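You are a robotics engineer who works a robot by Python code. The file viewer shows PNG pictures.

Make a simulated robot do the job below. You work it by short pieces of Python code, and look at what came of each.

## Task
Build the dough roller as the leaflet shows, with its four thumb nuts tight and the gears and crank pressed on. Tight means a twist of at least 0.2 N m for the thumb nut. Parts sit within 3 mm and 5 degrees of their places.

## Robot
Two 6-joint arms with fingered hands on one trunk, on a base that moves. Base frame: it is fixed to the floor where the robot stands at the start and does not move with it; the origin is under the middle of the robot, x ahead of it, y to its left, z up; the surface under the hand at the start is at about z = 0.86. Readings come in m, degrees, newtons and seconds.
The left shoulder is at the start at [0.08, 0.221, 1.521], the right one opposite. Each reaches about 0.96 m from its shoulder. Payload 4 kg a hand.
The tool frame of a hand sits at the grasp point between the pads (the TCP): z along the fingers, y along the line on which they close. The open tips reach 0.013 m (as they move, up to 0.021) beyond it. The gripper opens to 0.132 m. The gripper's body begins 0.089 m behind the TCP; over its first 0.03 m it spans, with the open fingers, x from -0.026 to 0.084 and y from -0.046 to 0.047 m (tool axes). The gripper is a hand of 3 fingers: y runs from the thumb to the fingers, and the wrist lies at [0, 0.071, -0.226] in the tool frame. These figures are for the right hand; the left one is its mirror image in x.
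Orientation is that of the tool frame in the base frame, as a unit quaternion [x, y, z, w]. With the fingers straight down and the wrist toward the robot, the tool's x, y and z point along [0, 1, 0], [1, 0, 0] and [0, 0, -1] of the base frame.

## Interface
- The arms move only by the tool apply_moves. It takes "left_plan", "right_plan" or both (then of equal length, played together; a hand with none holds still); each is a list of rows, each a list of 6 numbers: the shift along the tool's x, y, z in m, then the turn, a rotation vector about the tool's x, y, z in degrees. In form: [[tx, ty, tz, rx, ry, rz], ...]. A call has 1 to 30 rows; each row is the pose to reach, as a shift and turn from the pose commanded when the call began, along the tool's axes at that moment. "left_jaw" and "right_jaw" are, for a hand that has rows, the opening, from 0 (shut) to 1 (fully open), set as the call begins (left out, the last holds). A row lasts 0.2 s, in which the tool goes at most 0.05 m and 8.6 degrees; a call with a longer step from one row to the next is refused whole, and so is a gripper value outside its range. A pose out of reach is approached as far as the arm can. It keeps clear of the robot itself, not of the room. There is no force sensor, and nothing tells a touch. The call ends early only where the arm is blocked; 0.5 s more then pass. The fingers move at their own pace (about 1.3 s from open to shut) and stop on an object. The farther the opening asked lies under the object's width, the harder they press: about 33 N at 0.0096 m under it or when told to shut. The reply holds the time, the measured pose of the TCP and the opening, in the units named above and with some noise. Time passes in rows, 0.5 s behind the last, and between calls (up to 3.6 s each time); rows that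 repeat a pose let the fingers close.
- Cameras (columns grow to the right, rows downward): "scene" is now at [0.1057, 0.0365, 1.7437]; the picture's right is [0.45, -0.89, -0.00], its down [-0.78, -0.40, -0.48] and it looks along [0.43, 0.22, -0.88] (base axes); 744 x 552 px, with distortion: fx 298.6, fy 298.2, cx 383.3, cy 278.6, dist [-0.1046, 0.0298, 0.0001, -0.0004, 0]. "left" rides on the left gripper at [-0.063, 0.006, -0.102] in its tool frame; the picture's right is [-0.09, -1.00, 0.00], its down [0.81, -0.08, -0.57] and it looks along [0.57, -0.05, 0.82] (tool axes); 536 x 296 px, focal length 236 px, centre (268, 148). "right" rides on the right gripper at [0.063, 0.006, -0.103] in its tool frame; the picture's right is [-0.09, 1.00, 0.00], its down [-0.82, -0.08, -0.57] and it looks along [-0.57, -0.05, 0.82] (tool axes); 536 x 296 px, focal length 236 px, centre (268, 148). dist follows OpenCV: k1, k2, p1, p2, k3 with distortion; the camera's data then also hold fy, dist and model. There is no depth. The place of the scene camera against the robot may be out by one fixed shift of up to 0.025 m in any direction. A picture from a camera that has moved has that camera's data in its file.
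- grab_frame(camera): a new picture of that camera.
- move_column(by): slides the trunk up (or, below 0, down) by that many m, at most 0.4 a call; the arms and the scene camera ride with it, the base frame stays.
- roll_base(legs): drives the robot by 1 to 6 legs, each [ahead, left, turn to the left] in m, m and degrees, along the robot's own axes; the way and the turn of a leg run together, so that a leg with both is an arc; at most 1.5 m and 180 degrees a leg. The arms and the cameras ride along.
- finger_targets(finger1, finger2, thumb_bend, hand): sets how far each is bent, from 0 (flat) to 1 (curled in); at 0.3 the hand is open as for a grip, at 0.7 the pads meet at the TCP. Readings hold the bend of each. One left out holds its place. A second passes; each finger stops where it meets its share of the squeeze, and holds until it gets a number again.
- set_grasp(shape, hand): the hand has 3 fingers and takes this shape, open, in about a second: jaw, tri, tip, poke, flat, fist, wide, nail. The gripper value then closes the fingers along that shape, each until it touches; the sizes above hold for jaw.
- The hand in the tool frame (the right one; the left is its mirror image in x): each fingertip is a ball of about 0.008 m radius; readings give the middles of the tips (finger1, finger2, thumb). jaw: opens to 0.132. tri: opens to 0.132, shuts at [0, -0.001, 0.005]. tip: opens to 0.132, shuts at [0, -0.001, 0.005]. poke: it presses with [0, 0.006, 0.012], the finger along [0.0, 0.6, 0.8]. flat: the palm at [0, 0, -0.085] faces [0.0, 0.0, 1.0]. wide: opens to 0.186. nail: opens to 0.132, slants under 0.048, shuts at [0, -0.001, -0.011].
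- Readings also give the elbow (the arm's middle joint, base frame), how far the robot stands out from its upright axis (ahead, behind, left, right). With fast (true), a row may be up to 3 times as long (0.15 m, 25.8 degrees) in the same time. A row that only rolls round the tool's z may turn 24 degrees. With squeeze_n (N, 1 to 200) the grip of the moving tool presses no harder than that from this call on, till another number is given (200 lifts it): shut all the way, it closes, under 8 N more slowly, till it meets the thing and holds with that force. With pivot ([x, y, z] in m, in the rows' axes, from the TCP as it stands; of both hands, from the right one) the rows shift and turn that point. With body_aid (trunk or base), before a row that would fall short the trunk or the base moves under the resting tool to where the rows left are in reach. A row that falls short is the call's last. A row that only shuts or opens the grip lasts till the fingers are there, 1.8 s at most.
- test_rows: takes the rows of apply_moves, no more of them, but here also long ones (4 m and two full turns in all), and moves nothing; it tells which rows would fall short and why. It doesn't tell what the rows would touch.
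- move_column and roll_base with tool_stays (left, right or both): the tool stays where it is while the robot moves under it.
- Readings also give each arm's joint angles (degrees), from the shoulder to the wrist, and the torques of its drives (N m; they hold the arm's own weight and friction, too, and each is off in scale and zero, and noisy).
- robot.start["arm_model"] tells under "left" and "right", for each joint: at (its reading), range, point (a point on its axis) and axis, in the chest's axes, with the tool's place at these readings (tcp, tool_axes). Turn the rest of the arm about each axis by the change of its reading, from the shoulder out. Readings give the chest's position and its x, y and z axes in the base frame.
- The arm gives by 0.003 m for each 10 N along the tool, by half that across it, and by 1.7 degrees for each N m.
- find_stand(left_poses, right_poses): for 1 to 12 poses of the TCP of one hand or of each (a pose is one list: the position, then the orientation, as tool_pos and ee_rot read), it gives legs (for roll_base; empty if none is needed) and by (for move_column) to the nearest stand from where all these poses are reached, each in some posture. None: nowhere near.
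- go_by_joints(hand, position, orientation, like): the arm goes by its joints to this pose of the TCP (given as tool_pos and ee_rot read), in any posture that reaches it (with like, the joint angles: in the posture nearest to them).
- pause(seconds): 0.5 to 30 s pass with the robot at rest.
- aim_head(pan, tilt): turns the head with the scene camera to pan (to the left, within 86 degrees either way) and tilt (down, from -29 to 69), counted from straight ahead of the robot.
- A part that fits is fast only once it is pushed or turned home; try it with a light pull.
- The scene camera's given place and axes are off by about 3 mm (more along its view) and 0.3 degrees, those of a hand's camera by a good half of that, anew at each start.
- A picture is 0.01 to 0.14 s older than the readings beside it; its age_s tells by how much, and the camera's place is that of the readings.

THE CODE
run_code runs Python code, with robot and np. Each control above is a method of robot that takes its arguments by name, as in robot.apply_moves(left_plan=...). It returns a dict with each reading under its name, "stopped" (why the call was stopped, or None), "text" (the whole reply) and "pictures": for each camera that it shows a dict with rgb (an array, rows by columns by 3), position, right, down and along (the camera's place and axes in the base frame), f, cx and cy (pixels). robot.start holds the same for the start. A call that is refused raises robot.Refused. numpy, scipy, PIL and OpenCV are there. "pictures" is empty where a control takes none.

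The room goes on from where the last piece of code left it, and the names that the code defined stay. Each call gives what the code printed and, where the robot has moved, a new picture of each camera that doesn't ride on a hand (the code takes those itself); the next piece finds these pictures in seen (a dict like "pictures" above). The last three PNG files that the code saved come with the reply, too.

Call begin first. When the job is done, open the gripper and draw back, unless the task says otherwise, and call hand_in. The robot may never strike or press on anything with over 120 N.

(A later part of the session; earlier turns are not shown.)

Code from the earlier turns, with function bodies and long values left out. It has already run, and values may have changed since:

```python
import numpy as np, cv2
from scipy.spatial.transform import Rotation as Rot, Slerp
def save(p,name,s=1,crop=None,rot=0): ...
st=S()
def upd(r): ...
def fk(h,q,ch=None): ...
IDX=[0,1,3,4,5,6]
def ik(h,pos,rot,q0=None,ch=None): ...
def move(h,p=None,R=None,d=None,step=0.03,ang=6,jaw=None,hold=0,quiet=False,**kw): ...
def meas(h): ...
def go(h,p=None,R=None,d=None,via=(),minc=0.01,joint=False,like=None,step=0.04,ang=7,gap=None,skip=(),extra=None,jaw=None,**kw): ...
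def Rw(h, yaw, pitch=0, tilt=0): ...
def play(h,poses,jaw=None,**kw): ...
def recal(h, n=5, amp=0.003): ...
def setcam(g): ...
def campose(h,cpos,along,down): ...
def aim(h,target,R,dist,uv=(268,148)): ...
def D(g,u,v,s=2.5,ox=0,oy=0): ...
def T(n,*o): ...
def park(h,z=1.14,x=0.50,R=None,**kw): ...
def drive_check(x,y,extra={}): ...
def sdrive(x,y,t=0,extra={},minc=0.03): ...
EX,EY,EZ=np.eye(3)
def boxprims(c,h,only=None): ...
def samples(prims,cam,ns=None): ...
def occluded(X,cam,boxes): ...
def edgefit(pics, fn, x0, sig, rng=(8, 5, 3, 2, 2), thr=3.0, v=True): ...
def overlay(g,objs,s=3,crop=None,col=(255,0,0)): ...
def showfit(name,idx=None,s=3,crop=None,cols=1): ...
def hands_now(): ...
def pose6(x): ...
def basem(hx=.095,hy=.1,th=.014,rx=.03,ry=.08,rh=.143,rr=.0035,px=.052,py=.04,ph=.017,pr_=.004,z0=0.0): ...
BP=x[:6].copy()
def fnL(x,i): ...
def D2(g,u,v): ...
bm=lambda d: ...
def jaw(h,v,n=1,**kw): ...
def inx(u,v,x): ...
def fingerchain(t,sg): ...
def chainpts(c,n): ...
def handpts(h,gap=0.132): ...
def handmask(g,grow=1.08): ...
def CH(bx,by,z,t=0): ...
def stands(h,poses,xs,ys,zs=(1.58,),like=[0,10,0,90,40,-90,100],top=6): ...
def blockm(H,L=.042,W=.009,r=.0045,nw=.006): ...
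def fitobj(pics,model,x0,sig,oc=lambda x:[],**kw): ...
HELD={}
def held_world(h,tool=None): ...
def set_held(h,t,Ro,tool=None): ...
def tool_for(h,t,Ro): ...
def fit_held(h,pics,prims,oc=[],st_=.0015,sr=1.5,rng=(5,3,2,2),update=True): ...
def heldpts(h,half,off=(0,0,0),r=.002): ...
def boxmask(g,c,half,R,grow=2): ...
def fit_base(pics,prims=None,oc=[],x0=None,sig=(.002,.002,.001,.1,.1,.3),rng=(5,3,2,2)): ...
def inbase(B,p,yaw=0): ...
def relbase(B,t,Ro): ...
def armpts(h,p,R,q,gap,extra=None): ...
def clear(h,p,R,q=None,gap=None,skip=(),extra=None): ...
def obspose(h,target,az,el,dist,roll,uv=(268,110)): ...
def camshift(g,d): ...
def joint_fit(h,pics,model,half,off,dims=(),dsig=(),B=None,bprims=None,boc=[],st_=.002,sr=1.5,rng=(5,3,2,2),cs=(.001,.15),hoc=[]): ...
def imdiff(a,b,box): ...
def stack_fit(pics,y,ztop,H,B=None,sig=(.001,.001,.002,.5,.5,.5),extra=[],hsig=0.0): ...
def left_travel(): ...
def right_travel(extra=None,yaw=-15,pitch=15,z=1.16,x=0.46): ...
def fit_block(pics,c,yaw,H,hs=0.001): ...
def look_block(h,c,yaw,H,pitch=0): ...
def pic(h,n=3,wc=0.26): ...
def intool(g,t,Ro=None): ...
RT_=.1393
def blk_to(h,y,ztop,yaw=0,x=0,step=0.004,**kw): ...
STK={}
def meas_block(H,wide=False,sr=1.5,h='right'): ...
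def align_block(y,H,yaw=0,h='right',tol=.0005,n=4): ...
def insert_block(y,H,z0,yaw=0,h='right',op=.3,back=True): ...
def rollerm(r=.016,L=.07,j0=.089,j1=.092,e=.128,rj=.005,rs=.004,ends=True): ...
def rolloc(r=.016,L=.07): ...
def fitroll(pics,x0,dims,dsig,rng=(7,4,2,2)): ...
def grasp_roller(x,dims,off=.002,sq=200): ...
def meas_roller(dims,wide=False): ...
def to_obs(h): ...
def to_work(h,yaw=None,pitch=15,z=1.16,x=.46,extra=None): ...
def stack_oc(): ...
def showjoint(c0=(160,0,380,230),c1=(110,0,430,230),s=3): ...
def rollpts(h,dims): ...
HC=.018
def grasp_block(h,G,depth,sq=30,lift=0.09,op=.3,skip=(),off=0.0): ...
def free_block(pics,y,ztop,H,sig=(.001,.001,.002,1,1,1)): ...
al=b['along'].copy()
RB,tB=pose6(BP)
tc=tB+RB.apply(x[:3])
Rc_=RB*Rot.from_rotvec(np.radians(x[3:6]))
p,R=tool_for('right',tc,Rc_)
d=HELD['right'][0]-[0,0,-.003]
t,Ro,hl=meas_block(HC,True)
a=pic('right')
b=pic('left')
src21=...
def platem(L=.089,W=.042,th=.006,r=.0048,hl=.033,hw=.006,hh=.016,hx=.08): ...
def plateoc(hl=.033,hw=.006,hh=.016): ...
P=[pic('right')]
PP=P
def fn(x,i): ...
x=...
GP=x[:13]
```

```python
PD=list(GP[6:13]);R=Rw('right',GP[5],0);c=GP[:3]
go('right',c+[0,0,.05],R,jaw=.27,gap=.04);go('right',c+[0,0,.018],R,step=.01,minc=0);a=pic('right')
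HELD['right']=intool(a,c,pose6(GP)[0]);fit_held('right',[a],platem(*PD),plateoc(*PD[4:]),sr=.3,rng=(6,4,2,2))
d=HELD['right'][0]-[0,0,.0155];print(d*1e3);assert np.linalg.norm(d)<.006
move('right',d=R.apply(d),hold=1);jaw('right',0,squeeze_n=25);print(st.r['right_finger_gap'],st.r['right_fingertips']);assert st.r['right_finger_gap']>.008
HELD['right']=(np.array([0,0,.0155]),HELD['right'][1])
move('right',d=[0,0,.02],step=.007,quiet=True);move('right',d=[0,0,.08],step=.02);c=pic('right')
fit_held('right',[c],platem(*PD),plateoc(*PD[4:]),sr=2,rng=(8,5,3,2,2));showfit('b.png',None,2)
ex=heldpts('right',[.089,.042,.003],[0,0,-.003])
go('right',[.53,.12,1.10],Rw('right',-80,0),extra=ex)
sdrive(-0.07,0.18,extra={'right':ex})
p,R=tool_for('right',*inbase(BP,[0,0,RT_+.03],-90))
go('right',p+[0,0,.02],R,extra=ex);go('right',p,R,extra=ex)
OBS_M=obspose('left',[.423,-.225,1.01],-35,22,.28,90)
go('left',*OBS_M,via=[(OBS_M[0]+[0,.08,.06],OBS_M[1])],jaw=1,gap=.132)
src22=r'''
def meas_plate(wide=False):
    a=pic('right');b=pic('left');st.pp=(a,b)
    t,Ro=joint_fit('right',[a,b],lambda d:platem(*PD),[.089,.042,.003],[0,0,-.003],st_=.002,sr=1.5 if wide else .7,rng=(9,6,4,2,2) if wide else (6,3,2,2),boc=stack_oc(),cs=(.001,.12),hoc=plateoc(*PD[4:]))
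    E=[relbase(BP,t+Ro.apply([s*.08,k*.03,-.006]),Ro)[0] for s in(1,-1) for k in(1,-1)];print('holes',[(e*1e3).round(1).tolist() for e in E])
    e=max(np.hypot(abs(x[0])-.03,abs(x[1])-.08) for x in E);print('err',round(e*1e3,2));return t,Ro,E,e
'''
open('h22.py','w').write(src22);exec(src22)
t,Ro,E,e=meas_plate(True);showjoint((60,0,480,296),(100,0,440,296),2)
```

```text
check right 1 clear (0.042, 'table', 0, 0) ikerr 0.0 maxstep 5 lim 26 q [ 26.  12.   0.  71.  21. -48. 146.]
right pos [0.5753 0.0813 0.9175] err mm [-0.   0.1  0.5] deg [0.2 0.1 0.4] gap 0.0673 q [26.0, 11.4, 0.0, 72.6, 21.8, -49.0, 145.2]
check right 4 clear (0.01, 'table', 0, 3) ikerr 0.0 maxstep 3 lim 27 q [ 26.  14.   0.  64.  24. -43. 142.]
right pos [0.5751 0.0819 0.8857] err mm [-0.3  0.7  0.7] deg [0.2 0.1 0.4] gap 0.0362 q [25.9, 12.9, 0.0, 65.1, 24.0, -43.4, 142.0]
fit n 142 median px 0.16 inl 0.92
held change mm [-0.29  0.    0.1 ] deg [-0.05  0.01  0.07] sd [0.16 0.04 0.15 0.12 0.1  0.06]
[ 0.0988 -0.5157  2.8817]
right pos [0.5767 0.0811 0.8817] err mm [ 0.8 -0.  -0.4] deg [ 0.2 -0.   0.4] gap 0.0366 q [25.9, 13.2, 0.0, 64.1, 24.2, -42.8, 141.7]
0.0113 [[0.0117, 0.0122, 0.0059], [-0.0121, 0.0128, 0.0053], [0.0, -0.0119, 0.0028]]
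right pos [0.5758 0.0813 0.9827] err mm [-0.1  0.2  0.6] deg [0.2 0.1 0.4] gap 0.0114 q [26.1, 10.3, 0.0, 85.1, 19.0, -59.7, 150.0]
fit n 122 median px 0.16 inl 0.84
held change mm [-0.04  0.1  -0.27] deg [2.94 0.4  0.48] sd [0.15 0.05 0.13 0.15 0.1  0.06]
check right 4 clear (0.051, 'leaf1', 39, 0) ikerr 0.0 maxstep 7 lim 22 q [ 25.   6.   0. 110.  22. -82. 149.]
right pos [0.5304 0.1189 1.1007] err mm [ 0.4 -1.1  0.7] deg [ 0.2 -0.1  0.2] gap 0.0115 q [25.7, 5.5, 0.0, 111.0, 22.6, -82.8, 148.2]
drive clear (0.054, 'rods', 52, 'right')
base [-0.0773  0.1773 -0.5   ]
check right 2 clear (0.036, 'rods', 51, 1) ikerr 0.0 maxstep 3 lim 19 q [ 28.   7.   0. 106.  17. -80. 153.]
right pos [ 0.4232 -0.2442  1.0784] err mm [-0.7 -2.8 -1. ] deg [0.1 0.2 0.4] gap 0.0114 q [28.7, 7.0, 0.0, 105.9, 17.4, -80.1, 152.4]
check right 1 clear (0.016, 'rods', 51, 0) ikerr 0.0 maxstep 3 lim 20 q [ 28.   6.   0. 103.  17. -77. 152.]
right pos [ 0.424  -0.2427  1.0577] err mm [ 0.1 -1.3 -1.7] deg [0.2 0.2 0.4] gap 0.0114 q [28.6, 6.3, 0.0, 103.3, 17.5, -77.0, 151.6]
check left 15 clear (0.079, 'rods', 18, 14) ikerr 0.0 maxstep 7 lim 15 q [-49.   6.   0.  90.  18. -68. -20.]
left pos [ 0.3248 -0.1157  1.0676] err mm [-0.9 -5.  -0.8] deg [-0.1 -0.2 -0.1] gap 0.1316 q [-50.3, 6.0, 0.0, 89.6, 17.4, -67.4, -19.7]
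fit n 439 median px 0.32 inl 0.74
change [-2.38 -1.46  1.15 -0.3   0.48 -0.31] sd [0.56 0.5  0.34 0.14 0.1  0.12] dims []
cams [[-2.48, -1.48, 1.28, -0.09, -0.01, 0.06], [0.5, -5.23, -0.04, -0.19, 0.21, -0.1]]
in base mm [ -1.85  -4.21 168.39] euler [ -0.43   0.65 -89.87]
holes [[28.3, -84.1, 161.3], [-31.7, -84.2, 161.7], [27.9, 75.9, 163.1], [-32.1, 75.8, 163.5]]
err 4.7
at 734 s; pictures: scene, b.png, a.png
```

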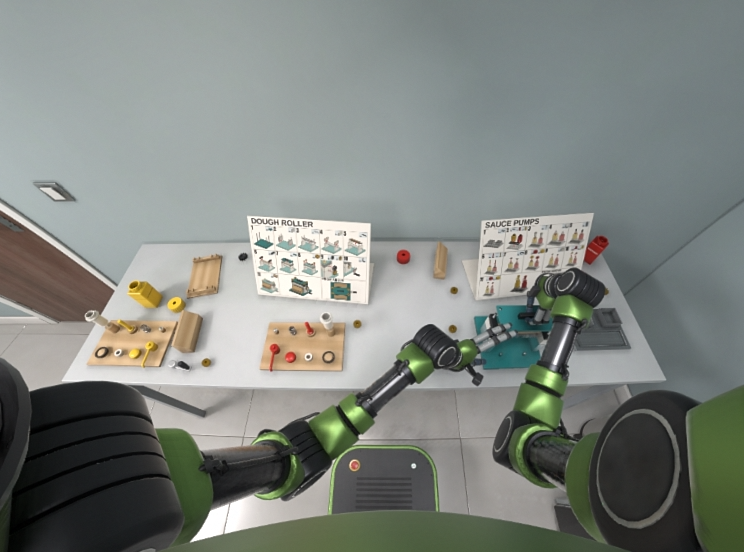

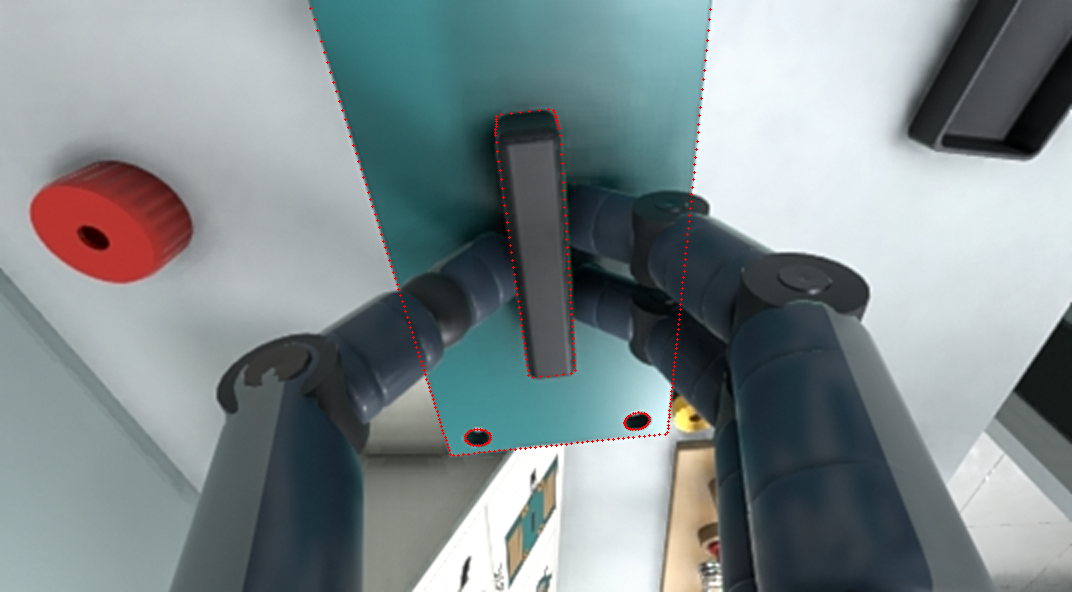

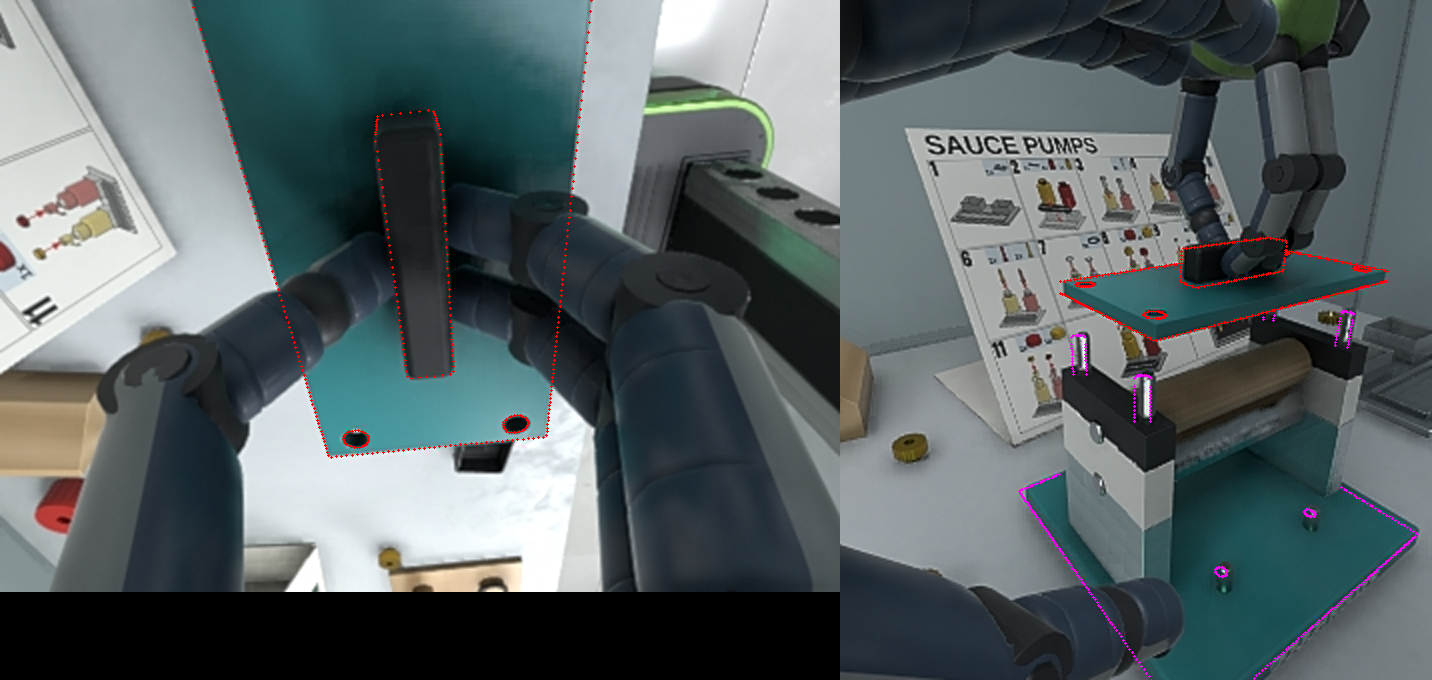

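```python
recal('left',4);recal('right',4)
a=pic('right');HELD['right']=intool(a,*[z for z in held_world('right',a['tool'])]);fit_held('right',[a],platem(*PD),plateoc(*PD[4:]),sr=1,st_=.001,rng=(6,4,2,2))
blk_to('right',0,RT_+.007+.006,-90,step=.008)
def basem2():
    P=[('sil',)+p[1:] for p in boxprims([0,0,-.0072],[.095,.1,.0072]) if abs(p[1][2]-p[2][2])<1e-9]
    P=[(p[0],p[1]+[0,0,.001*(p[1][2]>-.001)],p[2]+[0,0,.001*(p[1][2]>-.001)],p[3],p[4]) for p in P]
    for a in(-1,1):
        for b in(-1,1):
            P+=[('cyl',[a*.03,b*.08,.116],[a*.03,b*.08,.126],.0038)]*2+[('cyl',[a*.03,b*.08,.126],[a*.03,b*.08,.137],.0038)]*3+[('rim',[a*.03,b*.08,RT_],EZ,.0035)]+[('cyl',[a*.052,b*.04,.004],[a*.052,b*.04,.014],.005)]*2
    return P
OA=obspose('left',[.423,-.215,1.01],-22,15,.27,90);OBb=obspose('left',[.423,-.19,1.01],-68,18,.25,90)
def meas_plate2(wide=False):
    a=pic('right');L=[]
    order=(OA,OBb) if np.linalg.norm(st.cmd['left'][0]-OA[0])<np.linalg.norm(st.cmd['left'][0]-OBb[0]) else (OBb,OA)
    for O in order:
        if np.linalg.norm(st.cmd['left'][0]-O[0])>.002: go('left',*O)
        L.append(pic('left'))
    t,Ro=joint_fit('right',[a]+L,lambda d:platem(*PD),[.089,.042,.003],[0,0,-.003],st_=.002,sr=1,rng=(8,5,3,2,2) if wide else (5,3,2,2),bprims=basem2(),boc=stack_oc(),cs=(.0015,.12),hoc=plateoc(*PD[4:]))
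    E=[relbase(BP,t+Ro.apply([s*.08,k*.03,-.006]),Ro)[0] for s in(1,-1) for k in(1,-1)];print('holes',[(e*1e3).round(1).tolist() for e in E])
    e=max(np.hypot(abs(x[0])-.03,abs(x[1])-.08) for x in E);print('err',round(e*1e3,2))
    f=st.fit;save(np.hstack([np.rot90(overlay(*f['fn'](f['x'],i),3,(190,0,480,270)),-1) for i in(1,2)]),'a.png');return t,Ro,E,e
t,Ro,E,e=meas_plate2(True)
```

```text
recal left 8 [ 0.   -2.79 -0.66] [-0.03 -0.06 -0.13]
recal right 8 [ 0.06 -3.07 -2.45] [0.16 0.17 0.43]
fit n 121 median px 0.17 inl 0.89
held change mm [-0.15 -0.19  0.09] deg [-0.58  0.66 -0.35] sd [0.25 0.05 0.14 0.15 0.12 0.06]
right pos [ 0.4235 -0.2406  1.0417] err mm [-0.   0.7 -0.8] deg [-0.1 -0.1 -0.5] gap 0.0114 q [28.0, 4.7, 0.0, 102.7, 17.0, -73.6, 151.3]
check left 3 clear (0.043, 'other', 41, 2) ikerr 0.0 maxstep 10 lim 47 q [-60.   3.   0.  86.   1. -52.   4.]
left pos [ 0.3028 -0.1281  1.0472] err mm [-2.2  0.3 -0.5] deg [0.2 0.  0.1] gap 0.1316 q [-60.7, 2.9, 0.0, 86.7, 0.5, -51.8, 4.9]
check left 7 clear (0.063, 'rods', 18, 2) ikerr 0.0 maxstep 16 lim 37 q [-30.  27.   0.  55.  36. -78. -78.]
left pos [ 0.408  -0.0651  1.0514] err mm [-0.3  0.5  2.4] deg [0.3 0.1 0.1] gap 0.1316 q [-30.3, 25.2, 0.0, 58.2, 35.5, -78.6, -76.4]
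fit n 765 median px 0.32 inl 0.74
change [-1.51 -0.07  0.98  0.57 -0.25 -0.19] sd [0.32 0.35 0.2  0.12 0.08 0.12] dims []
cams [[-1.69, -0.79, 1.2, -0.02, -0.08, -0.04], [-0.95, -0.25, 0.28, 0.03, 0.33, 0.07], [-2.1, 1.78, -0.52, -0.07, -0.15, -0.01]]
in base mm [ -1.74  -0.16 152.01] euler [  0.55  -0.33 -90.61]
holes [[27.5, -80.5, 146.8], [-32.5, -79.9, 146.2], [29.2, 79.5, 145.8], [-30.8, 80.1, 145.3]]
err 2.58
at 744 s; pictures: scene, a.png
```

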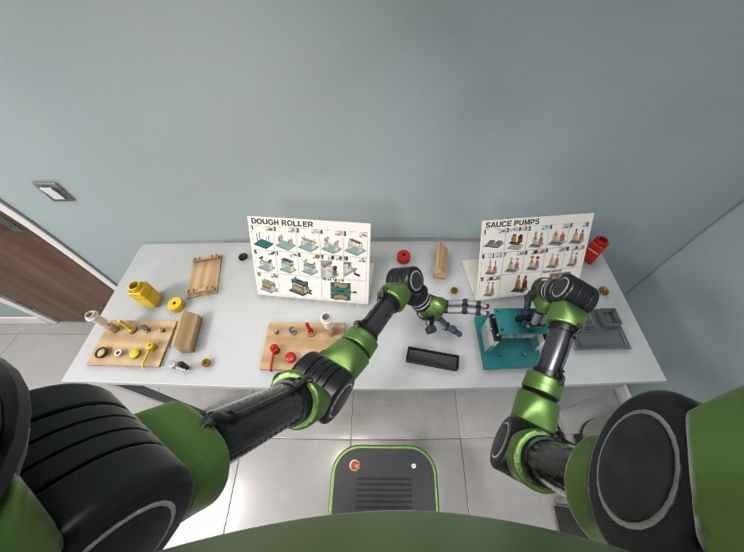

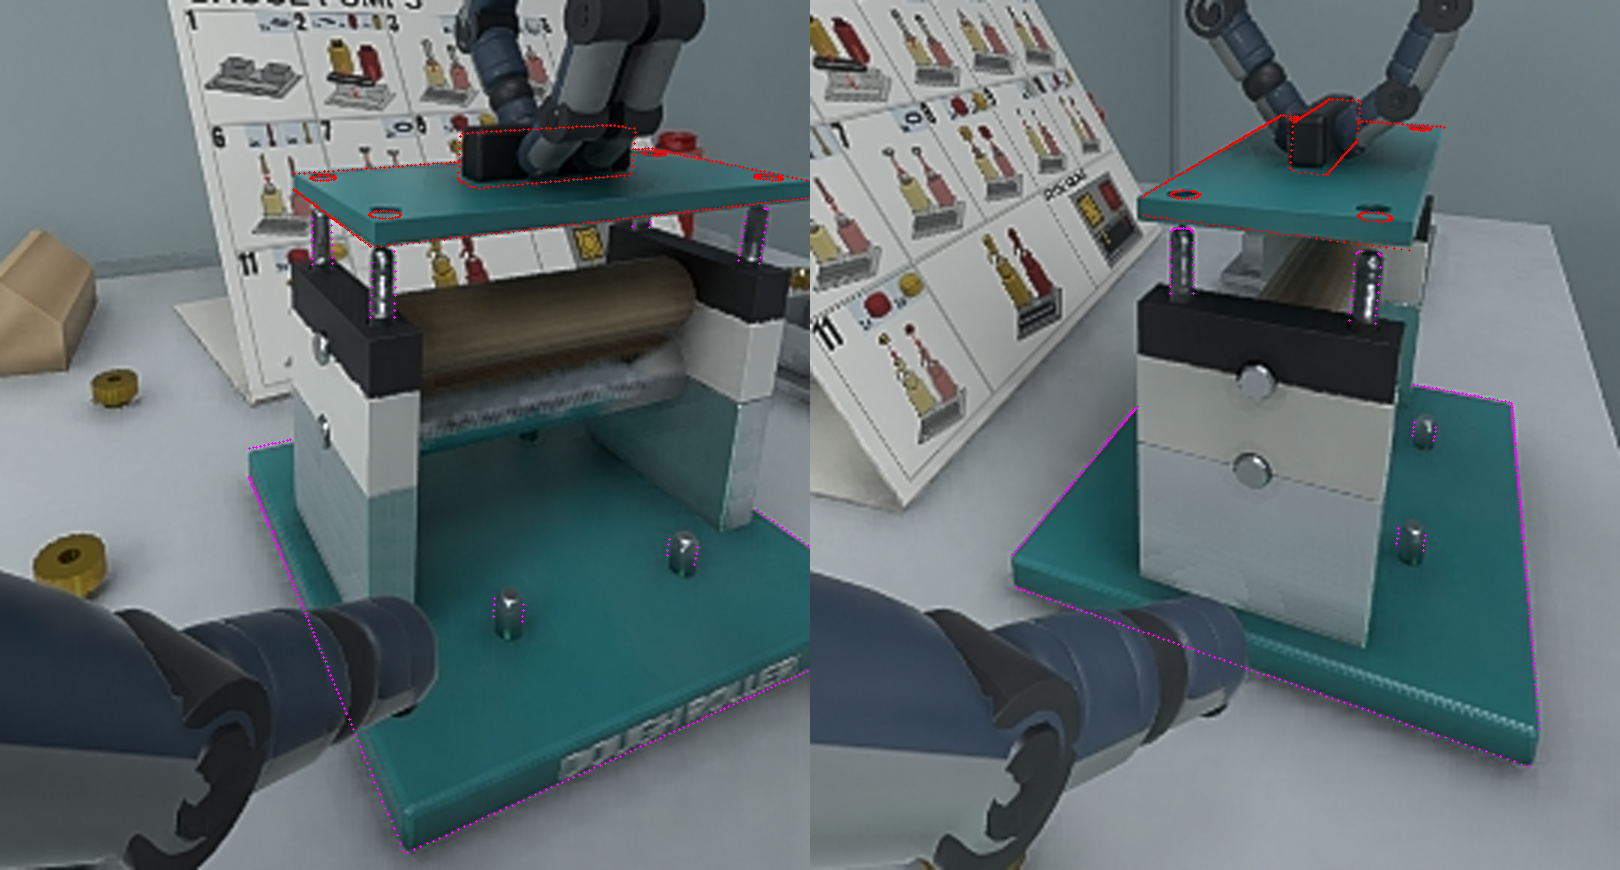

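```python
for i in range(4):
    a=pic('right');x=fit_held('right',[a],platem(*PD),plateoc(*PD[4:]),sr=2,st_=.001,rng=(6,4,2,2));print(HELD['right'][0]*1e3,HELD['right'][1].as_euler('xyz',degrees=True),st.r['right_fingertips'])
    upd(robot.pause(seconds=1.5))
```

```text
fit n 122 median px 0.18 inl 0.85
held change mm [-0.18 -0.22  0.1 ] deg [-1.76  0.46  0.06] sd [0.26 0.05 0.14 0.16 0.13 0.06]
[-0.3682 -0.3122 15.4166] [-179.3846   -1.4194    0.0842] [[0.0117, 0.0118, 0.0047], [-0.0126, 0.0119, 0.004], [0.0001, -0.0129, 0.003]]
fit n 122 median px 0.17 inl 0.88
held change mm [-0.04  0.01  0.01] deg [ 0.03 -0.02 -0.01] sd [0.26 0.05 0.14 0.16 0.13 0.06]
[-0.4044 -0.3018 15.4219] [-179.3583   -1.4007    0.0956] [[0.0117, 0.0118, 0.0047], [-0.0126, 0.0119, 0.004], [0.0001, -0.0129, 0.003]]
fit n 122 median px 0.17 inl 0.86
held change mm [-0.05 -0.02  0.01] deg [-0.05 -0.01  0.01] sd [0.26 0.05 0.14 0.16 0.13 0.06]
[-0.4525 -0.3211 15.436 ] [-179.4092   -1.3929    0.0866] [[0.0117, 0.0118, 0.0047], [-0.0126, 0.0119, 0.004], [0.0001, -0.0129, 0.003]]
fit n 122 median px 0.18 inl 0.88
held change mm [0.02 0.01 0.  ] deg [ 0.02  0.01 -0.  ] sd [0.26 0.05 0.14 0.16 0.13 0.06]
[-0.4295 -0.3155 15.436 ] [-179.3896   -1.4001    0.0897] [[0.0117, 0.0118, 0.0047], [-0.0126, 0.0119, 0.004], [0.0001, -0.0129, 0.003]]
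at 750 s; pictures: scene
```

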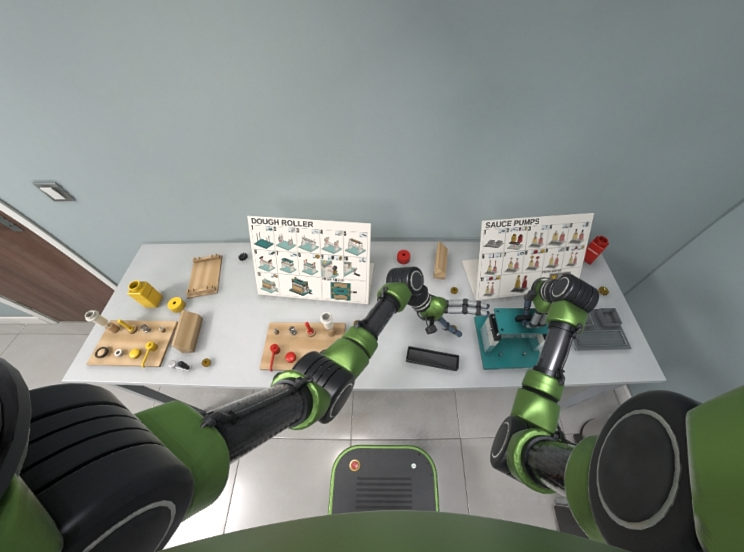

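```python
for i in range(4):
    t,Ro,E,e=meas_plate2(i==0);set_held('right',t,Ro)
    if i>0 and e<.0006 and np.ptp([x[2] for x in E])<.0012:break
    blk_to('right',0,RT_+.005+.006,-90,step=.004)
```

```text
check left 7 clear (0.042, 'other', 41, 6) ikerr 0.0 maxstep 16 lim 40 q [-60.   3.   0.  87.   1. -52.   4.]
left pos [ 0.3051 -0.1293  1.0476] err mm [ 0.  -1.  -0.1] deg [0.3 0.1 0.1] gap 0.1316 q [-60.9, 3.0, 0.0, 86.8, 0.2, -52.0, 5.2]
fit n 789 median px 0.34 inl 0.75
change [-1.25 -0.32  0.37  0.62 -0.27 -0.15] sd [0.27 0.33 0.18 0.11 0.07 0.11] dims []
cams [[-1.34, -0.9, 0.54, -0.02, -0.07, -0.01], [-1.99, 2.14, -0.72, -0.01, -0.11, 0.03], [-2.73, 0.03, 1.82, 0.07, 0.24, 0.04]]
in base mm [ -1.23   0.15 152.6 ] euler [ -1.06   0.2  -90.41]
holes [[28.1, -80.0, 145.8], [-31.9, -79.6, 146.9], [29.2, 80.0, 146.3], [-30.8, 80.4, 147.4]]
err 1.95
right pos [ 0.4234 -0.242   1.0405] err mm [-1.1 -0.6  0.2] deg [-0.1 -0.2 -0.2] gap 0.0113 q [28.2, 4.1, 0.0, 102.7, 17.7, -72.2, 150.3]
check left 7 clear (0.063, 'rods', 18, 2) ikerr 0.0 maxstep 17 lim 37 q [-30.  27.   0.  55.  36. -78. -78.]
left pos [ 0.4074 -0.065   1.0502] err mm [-0.9  0.6  1.2] deg [0.3 0.2 0.2] gap 0.1316 q [-30.3, 25.5, 0.0, 57.7, 35.6, -78.4, -76.4]
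fit n 759 median px 0.30 inl 0.72
change [ 0.38 -0.13  0.49  0.03 -0.15  0.14] sd [0.27 0.32 0.21 0.12 0.07 0.11] dims []
cams [[-0.62, 0.41, -0.74, 0.13, -0.13, -0.01], [-3.29, 0.67, 1.85, 0.12, 0.21, 0.03], [-1.7, 2.1, -0.53, -0.1, -0.16, -0.03]]
in base mm [ -0.2   -0.6  150.91] euler [  0.13  -0.31 -90.01]
holes [[29.8, -80.6, 145.4], [-30.2, -80.6, 145.3], [29.8, 79.4, 144.5], [-30.2, 79.4, 144.4]]
err 0.67
right pos [ 0.4247 -0.2402  1.039 ] err mm [-0.1  0.6 -0.7] deg [ 0.3 -0.3 -0.2] gap 0.0113 q [28.4, 4.1, 0.0, 102.7, 18.2, -72.4, 150.3]
check left 7 clear (0.043, 'other', 41, 6) ikerr 0.0 maxstep 16 lim 40 q [-60.   3.   0.  86.   1. -51.   4.]
left pos [ 0.3048 -0.1281  1.0491] err mm [-0.3  0.3  1.4] deg [ 0.  -0.   0.5] gap 0.1316 q [-60.9, 2.8, 0.0, 86.9, 0.1, -51.7, 5.4]
fit n 745 median px 0.29 inl 0.75
change [ 0.3  -0.31  0.38 -0.36  0.02  0.11] sd [0.29 0.33 0.21 0.12 0.08 0.11] dims []
cams [[-0.72, -0.04, -0.65, 0.11, -0.1, -0.0], [-1.31, 1.89, -0.15, -0.02, -0.08, -0.03], [-1.7, -0.63, 1.36, 0.15, 0.19, 0.03]]
in base mm [  0.39   0.05 150.42] euler [ -0.09   0.21 -90.15]
holes [[30.2, -80.0, 144.1], [-29.8, -79.9, 144.2], [30.6, 80.0, 144.7], [-29.4, 80.1, 144.8]]
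err 0.6
at 758 s; pictures: scene, a.png
```

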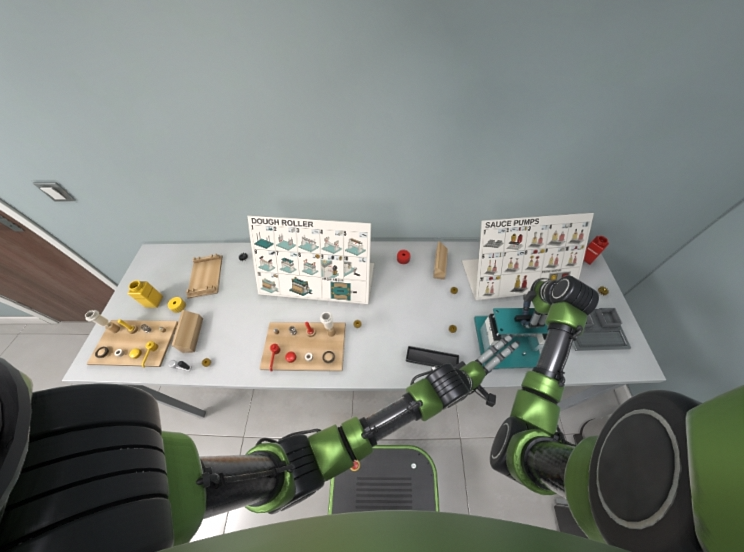

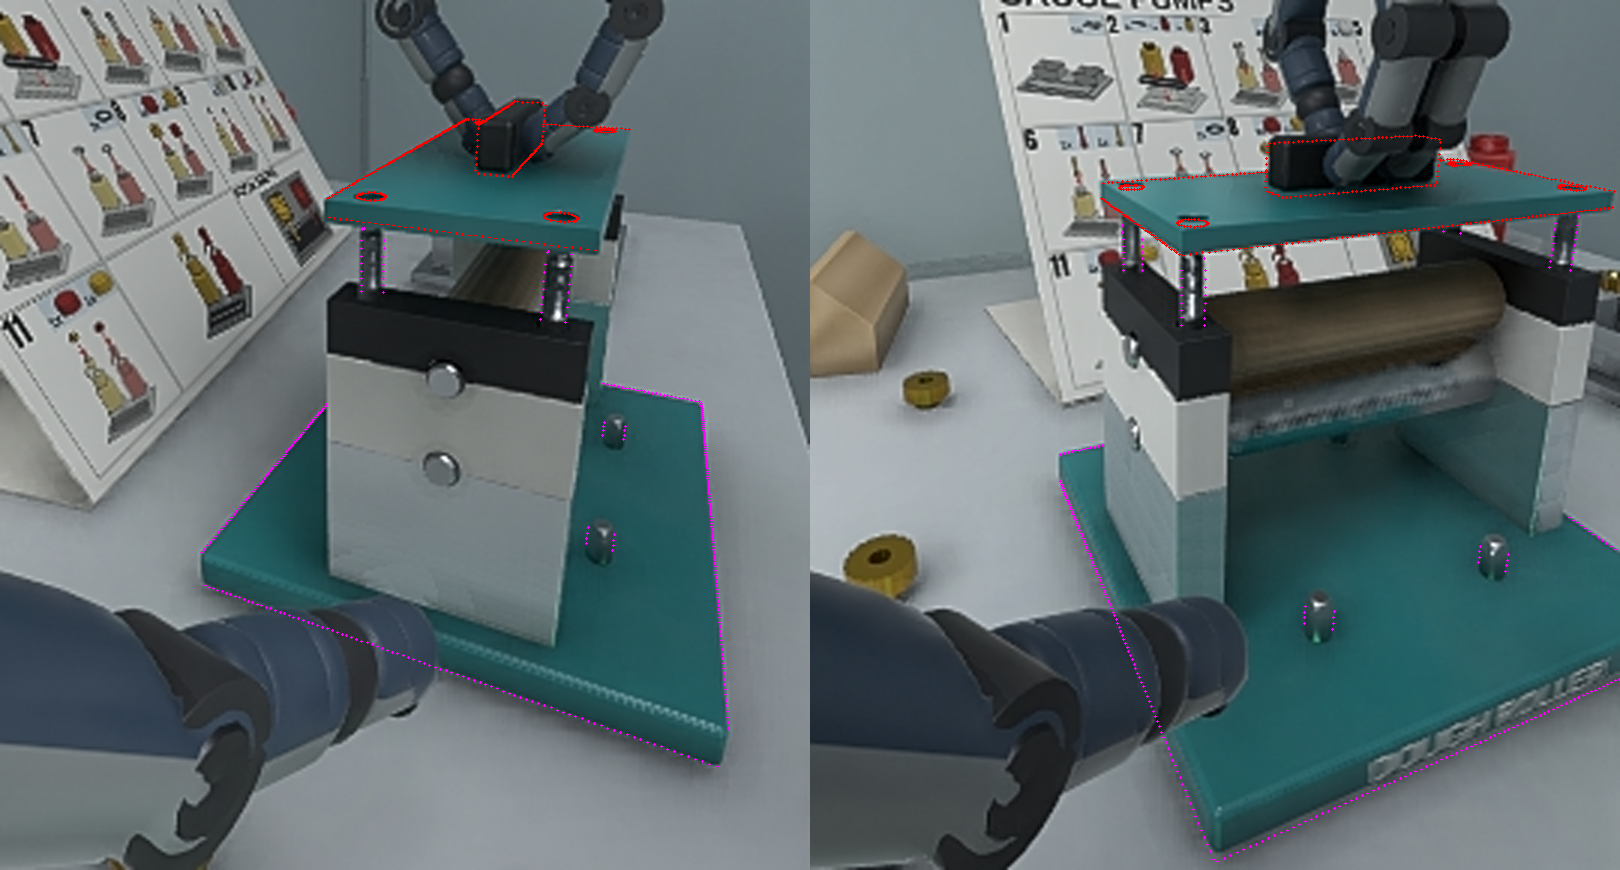

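```python
src23=r'''
def tq(h): return np.array(st.r[h+'_joint torques'])
def jac(h):
    q=np.array(st.r[h+'_joint angles'],float);P0,R0,_=fk(h,q);J=np.zeros((6,6))
    for k,i in enumerate(IDX):
        q1=q.copy();q1[i]+=.01;P,R,_=fk(h,q1);J[:3,k]=(P-P0)/np.radians(.01);J[3:,k]=(R*R0.inv()).as_rotvec()/np.radians(.01)
    return J
def force(h,t0):
    # force on the hand from the torque change (rough)
    J=jac(h)[:3];d=(tq(h)-t0)[IDX];w=1/np.array([.6,1,.5,.25,.2,.15])
    return -np.linalg.lstsq(J.T*w[:,None],d*w,rcond=None)[0]
def guarded(h,d,step=.003,fmax=7,cb=None,pre=None):
    d=np.array(d,float);L=np.linalg.norm(d);u=d/L;n=int(np.ceil(L/step-1e-6));t0=pre
    for i in range(n):
        move(h,d=d/n,hold=1,quiet=True)
        if t0 is None: t0=tq(h)
        F=force(h,t0);lag=(st.cmd[h][0]-meas(h)[0])@u
        print('  %5.1f mm  F'%((i+1)*L/n*1e3),F.round(1),'lag %.1f'%(lag*1e3),'gap',st.r[h+'_finger_gap'],cb() if cb else '')
        if -F@u>fmax: return (i+1)*L/n,True
    return L,False
'''
open('h23.py','w').write(src23);exec(src23)
import io,contextlib
def quiet(f,*a,**k):
    with contextlib.redirect_stdout(io.StringIO()): return f(*a,**k)
a=pic('right');quiet(fit_held,'right',[a],platem(*PD),plateoc(*PD[4:]),sr=1,st_=.002,rng=(6,4,2,2))
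def cb():
    a=pic('right',1);x=quiet(fit_held,'right',[a],platem(*PD),plateoc(*PD[4:]),sr=2,st_=.001,rng=(6,3,2),update=False);return (x*[1e3,1e3,1e3,1,1,1]).round(1)
print(guarded('right',[0,0,-.012],.002,cb=cb))
b=pic('left');save(b,'b.png',3,(190,0,480,270),rot=-1)
```

```text
2.0 mm  F [-0. -0. -0.] lag 1.7 gap 0.0113 [ 0.4  0.1 -0.4 -0.1 -0.7  0. ]
    4.0 mm  F [-0.1  0.1  2. ] lag 2.6 gap 0.0113 [ 0.4  0.1 -0.7  0.1 -1.2  0. ]
    6.0 mm  F [-0.5 -0.1  6.1] lag 4.3 gap 0.0112 [ 0.2  0.2 -0.9  0.1 -1.2 -0. ]
    8.0 mm  F [-1.2  1.2  2.7] lag 2.6 gap 0.0112 [ 0.4  0.1 -0.5  0.2 -3.8  0.1]
   10.0 mm  F [-0.6  1.8  3.9] lag 3.9 gap 0.0112 [-0.4 -0.4  0.7  0.2 -2.1  1. ]
   12.0 mm  F [-0.9  2.2  6.3] lag 3.4 gap 0.0113 [-0.5 -0.3  0.2  0.  -2.   1.3]
(np.float64(0.012), False)
at 761 s; pictures: scene, b.png
```

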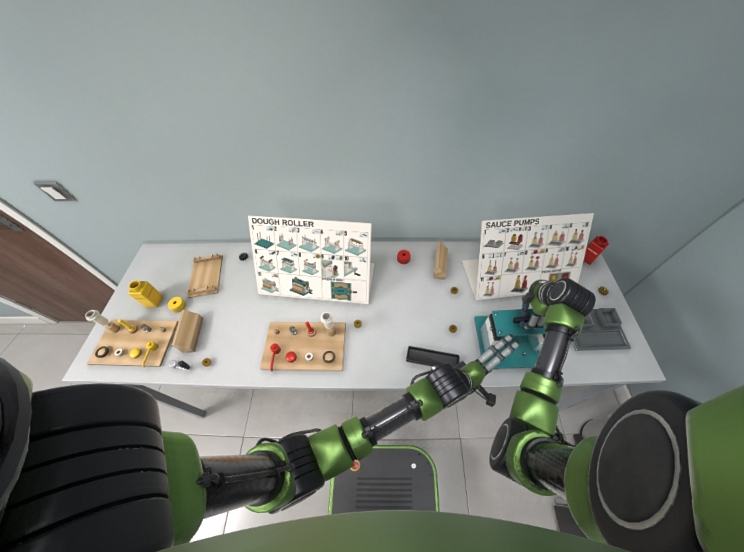

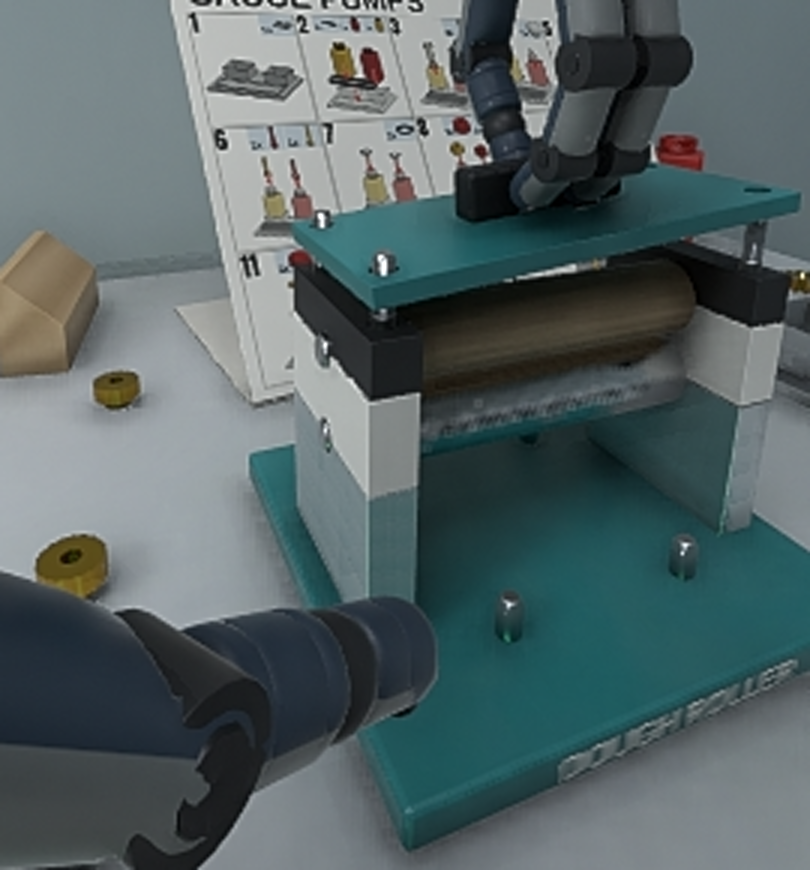

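```python
move('right',d=[0,0,.003],hold=1)
a=pic('right');HELD['right']=(HELD['right'][0],HELD['right'][1]*Rot.from_euler('y',-5,degrees=True))
fit_held('right',[a],platem(*PD),plateoc(*PD[4:]),sr=3,st_=.001,rng=(10,7,4,2,2));print(HELD['right'][0]*1e3,HELD['right'][1].as_euler('xyz',degrees=True));showfit('b.png',None,2)
for az,el,dist,roll in((-10,20,.2,90),(0,25,.2,90),(-15,30,.22,90),(-20,35,.22,90)):
    p,R=obspose('left',[.41,-.315,1.015],az,el,dist,roll);q,e=ik('left',p,R);print(az,p,q.round(0),round(e,1),clear('left',p,R,q,.132))
```

```text
right pos [ 0.4249 -0.24    1.0312] err mm [0.1 0.9 0.5] deg [-0.2 -0.2 -0.4] gap 0.0113 q [28.0, 4.0, 0.0, 101.2, 17.8, -70.8, 150.2]
fit n 118 median px 0.20 inl 0.80
held change mm [ 0.25 -0.11  0.2 ] deg [ 0.8  -0.21  0.  ] sd [0.21 0.06 0.19 0.17 0.12 0.07]
[ 1.0301  0.2228 13.6962] [-179.1934    4.6391    0.2957]
-10 [ 0.3424 -0.2777  1.0413] [-68.  35.   0.  41. -11. -43.  31.] 0.0 (-0.052, 'other', 41)
0 [ 0.3395 -0.29    1.0475] [-70.  42.   0.  31. -15. -45.  47.] 0.0 (-0.084, 'other', 40)
-15 [ 0.3357 -0.2659  1.0634] [-64.  31.   0.  56.   4. -59.  18.] 0.0 (-0.06, 'other', 41)
-20 [ 0.3446 -0.2612  1.0706] [-61.  32.   0.  56.  12. -66.   9.] 0.0 (-0.039, 'other', 41)
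at 761 s; pictures: scene, b.png
```

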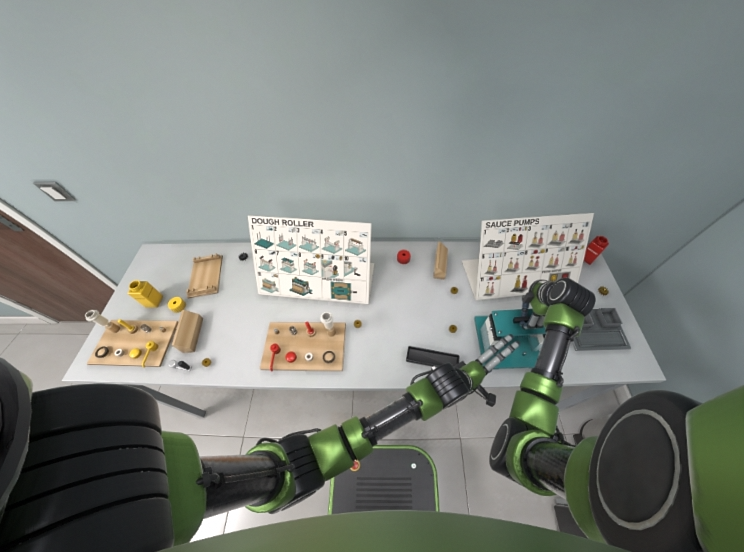

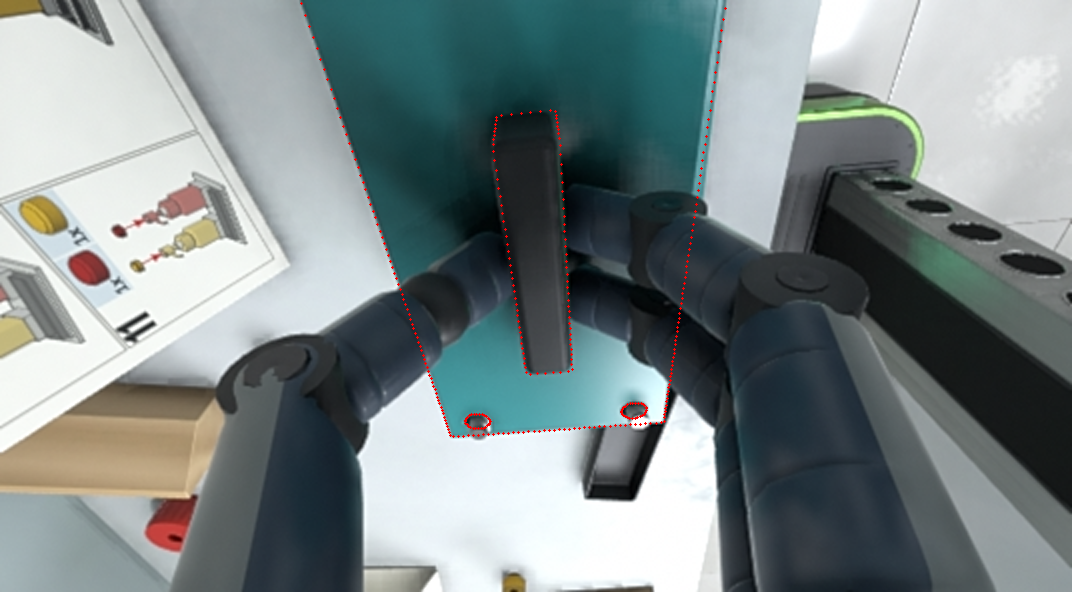

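```python
t,Ro,E,e=meas_plate2(True);set_held('right',t,Ro)
```

```text
check left 7 clear (0.063, 'rods', 18, 2) ikerr 0.0 maxstep 17 lim 38 q [-30.  27.   0.  55.  36. -77. -78.]
left pos [ 0.4068 -0.0659  1.0487] err mm [-1.5 -0.3 -0.3] deg [ 0.2 -0.2  0. ] gap 0.1316 q [-30.4, 25.2, 0.0, 58.0, 35.6, -78.2, -76.5]
fit n 678 median px 0.28 inl 0.73
change [-1.    1.14 -1.5   1.28  0.58  0.15] sd [0.23 0.27 0.18 0.13 0.09 0.11] dims []
cams [[-1.72, 0.08, 0.39, -0.01, -0.14, -0.03], [-2.44, 0.79, 1.21, 0.01, 0.31, 0.08], [-2.14, 3.02, 0.43, -0.13, -0.0, 0.01]]
in base mm [  0.14   1.29 140.82] euler [  0.76  -5.17 -89.75]
holes [[30.6, -78.8, 142.4], [-29.4, -79.1, 141.7], [29.9, 80.6, 128.0], [-30.1, 80.3, 127.2]]
err 1.37
at 763 s; pictures: scene, a.png
```

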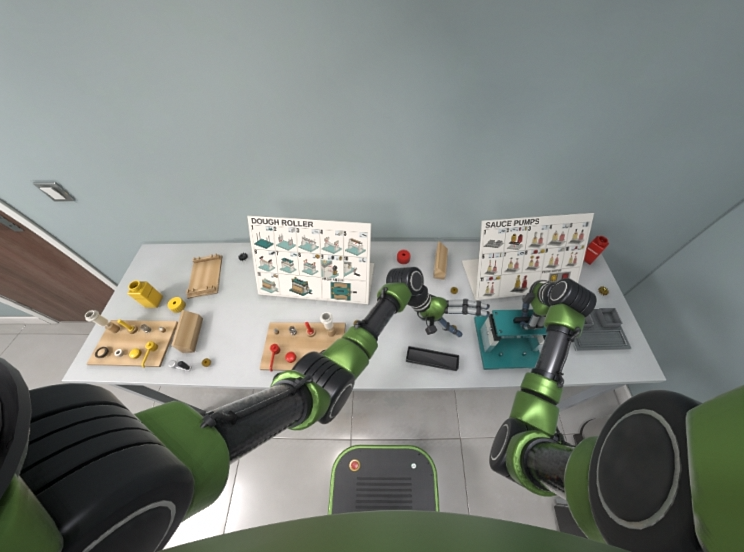

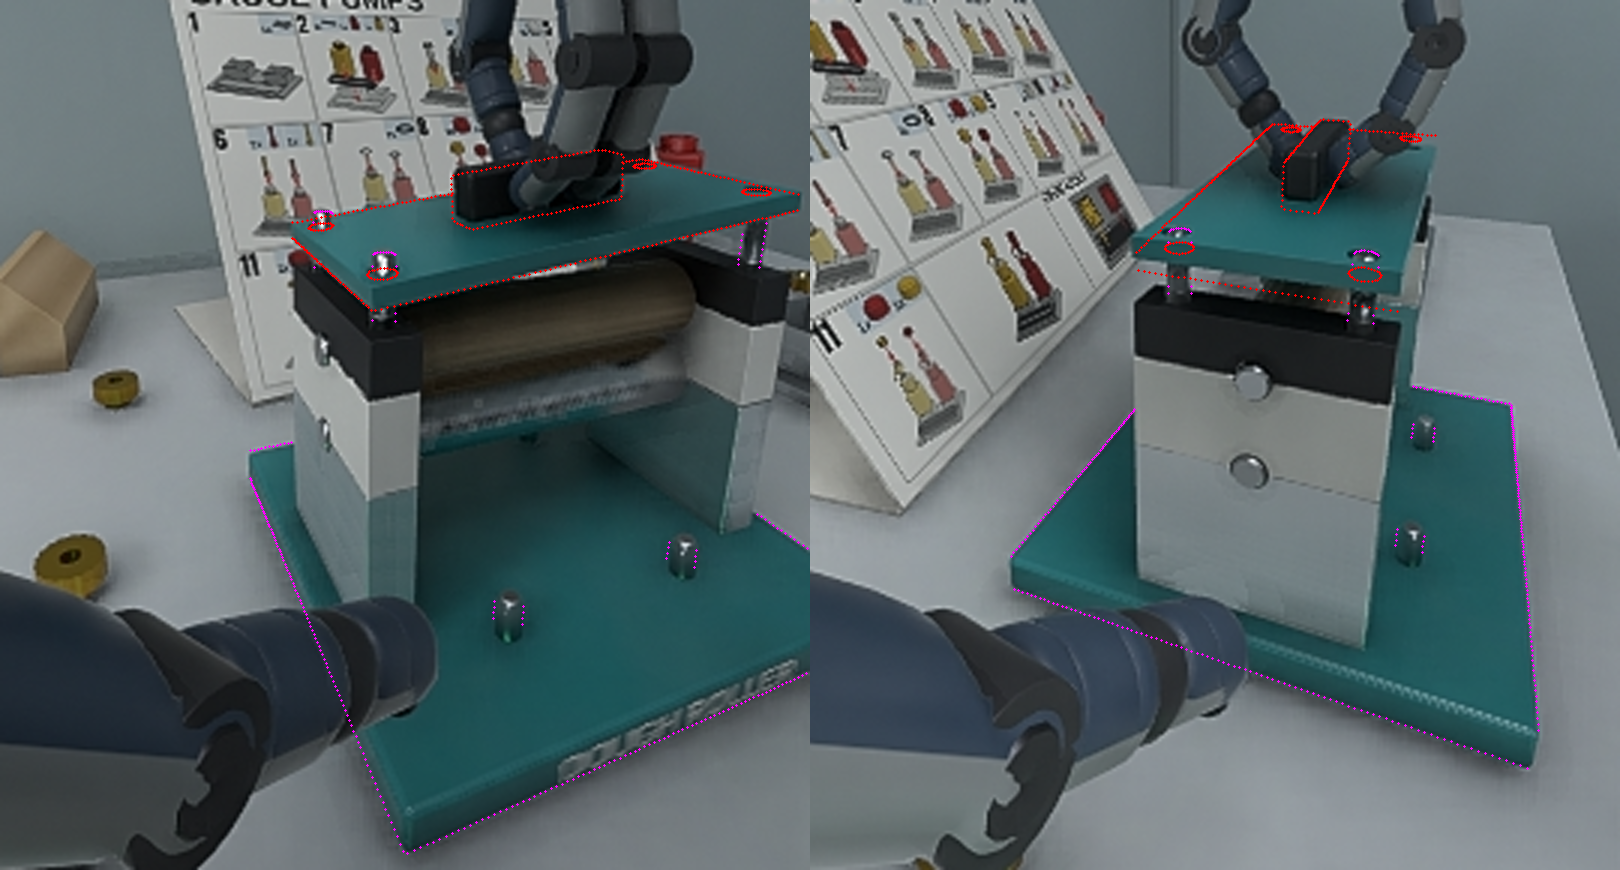

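```python
go('left',*OA);a=pic('right');b=pic('left')
HELD['right']=(HELD['right'][0],HELD['right'][1]*Rot.from_euler('y',4.5,degrees=True))
fit_held('right',[a],platem(*PD),plateoc(*PD[4:]),sr=3,st_=.002,rng=(10,7,4,2,2));print(HELD['right'][0]*1e3,HELD['right'][1].as_euler('xyz',degrees=True))
save(b,'b.png',4,(220,0,400,270),rot=-1)
```

```text
check left 7 clear (0.044, 'other', 41, 6) ikerr 0.0 maxstep 15 lim 40 q [-60.   3.   0.  86.   1. -52.   4.]
left pos [ 0.3035 -0.1287  1.048 ] err mm [-1.6 -0.4  0.3] deg [0.3 0.  0.1] gap 0.1316 q [-60.9, 3.0, 0.0, 86.9, 0.2, -52.2, 5.2]
fit n 120 median px 0.37 inl 0.68
held change mm [ 2.15 -0.53 -2.27] deg [-2.21 -1.37 -0.29] sd [0.25 0.05 0.17 0.17 0.13 0.07]
[ 1.1275  0.6885 12.6729] [179.9879   1.1732   0.5983]
at 765 s; pictures: scene, b.png
```

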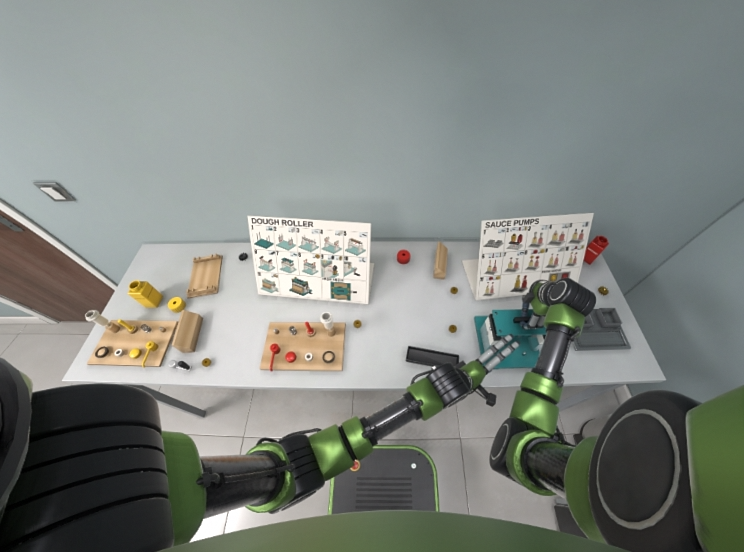

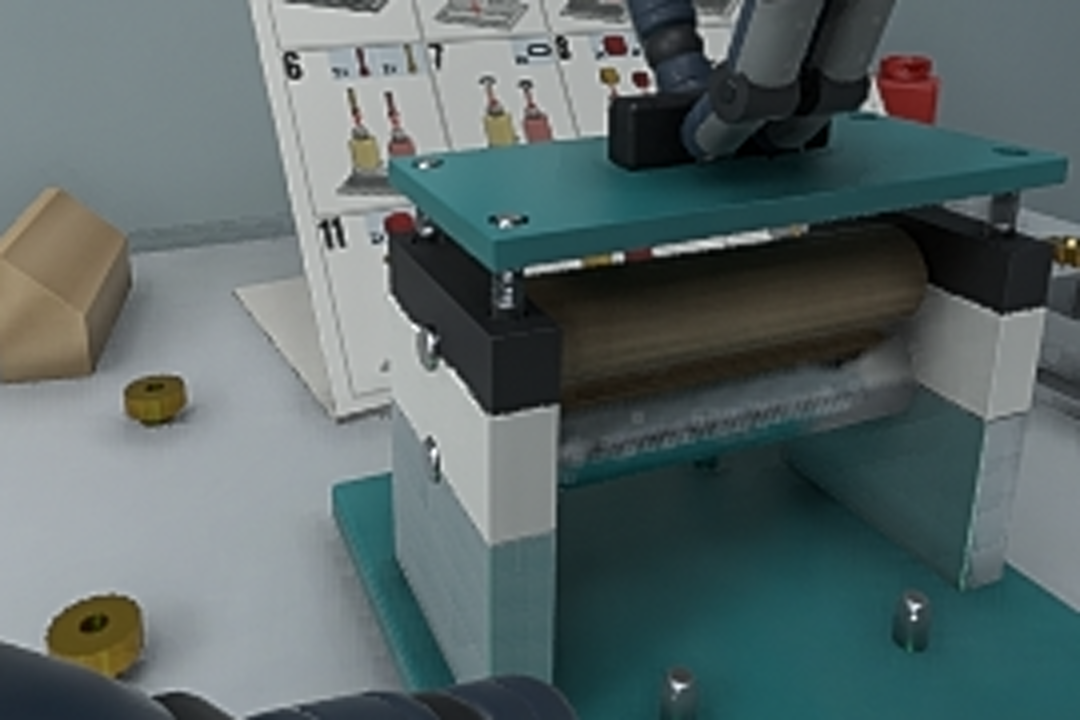

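```python
t0=tq('right')
print(guarded('right',[0,0,-.006],.002,cb=cb,fmax=9))
b=pic('left');save(b,'b.png',4,(220,0,400,270),rot=-1)
```

```text
2.0 mm  F [-0. -0. -0.] lag 0.7 gap 0.0112 [ 0.2 -0.  -0.   0.  -0.5 -0.2]
    4.0 mm  F [ 0.1  0.1 -0.1] lag 1.1 gap 0.0112 [ 0.2  0.1 -0.4 -0.  -0.6 -0.2]
    6.0 mm  F [-1.5  0.2 -0.4] lag 1.9 gap 0.0112 [ 0.3 -0.  -0.1  0.  -0.2  0. ]
(np.float64(0.006), False)
at 767 s; pictures: scene, b.png
```

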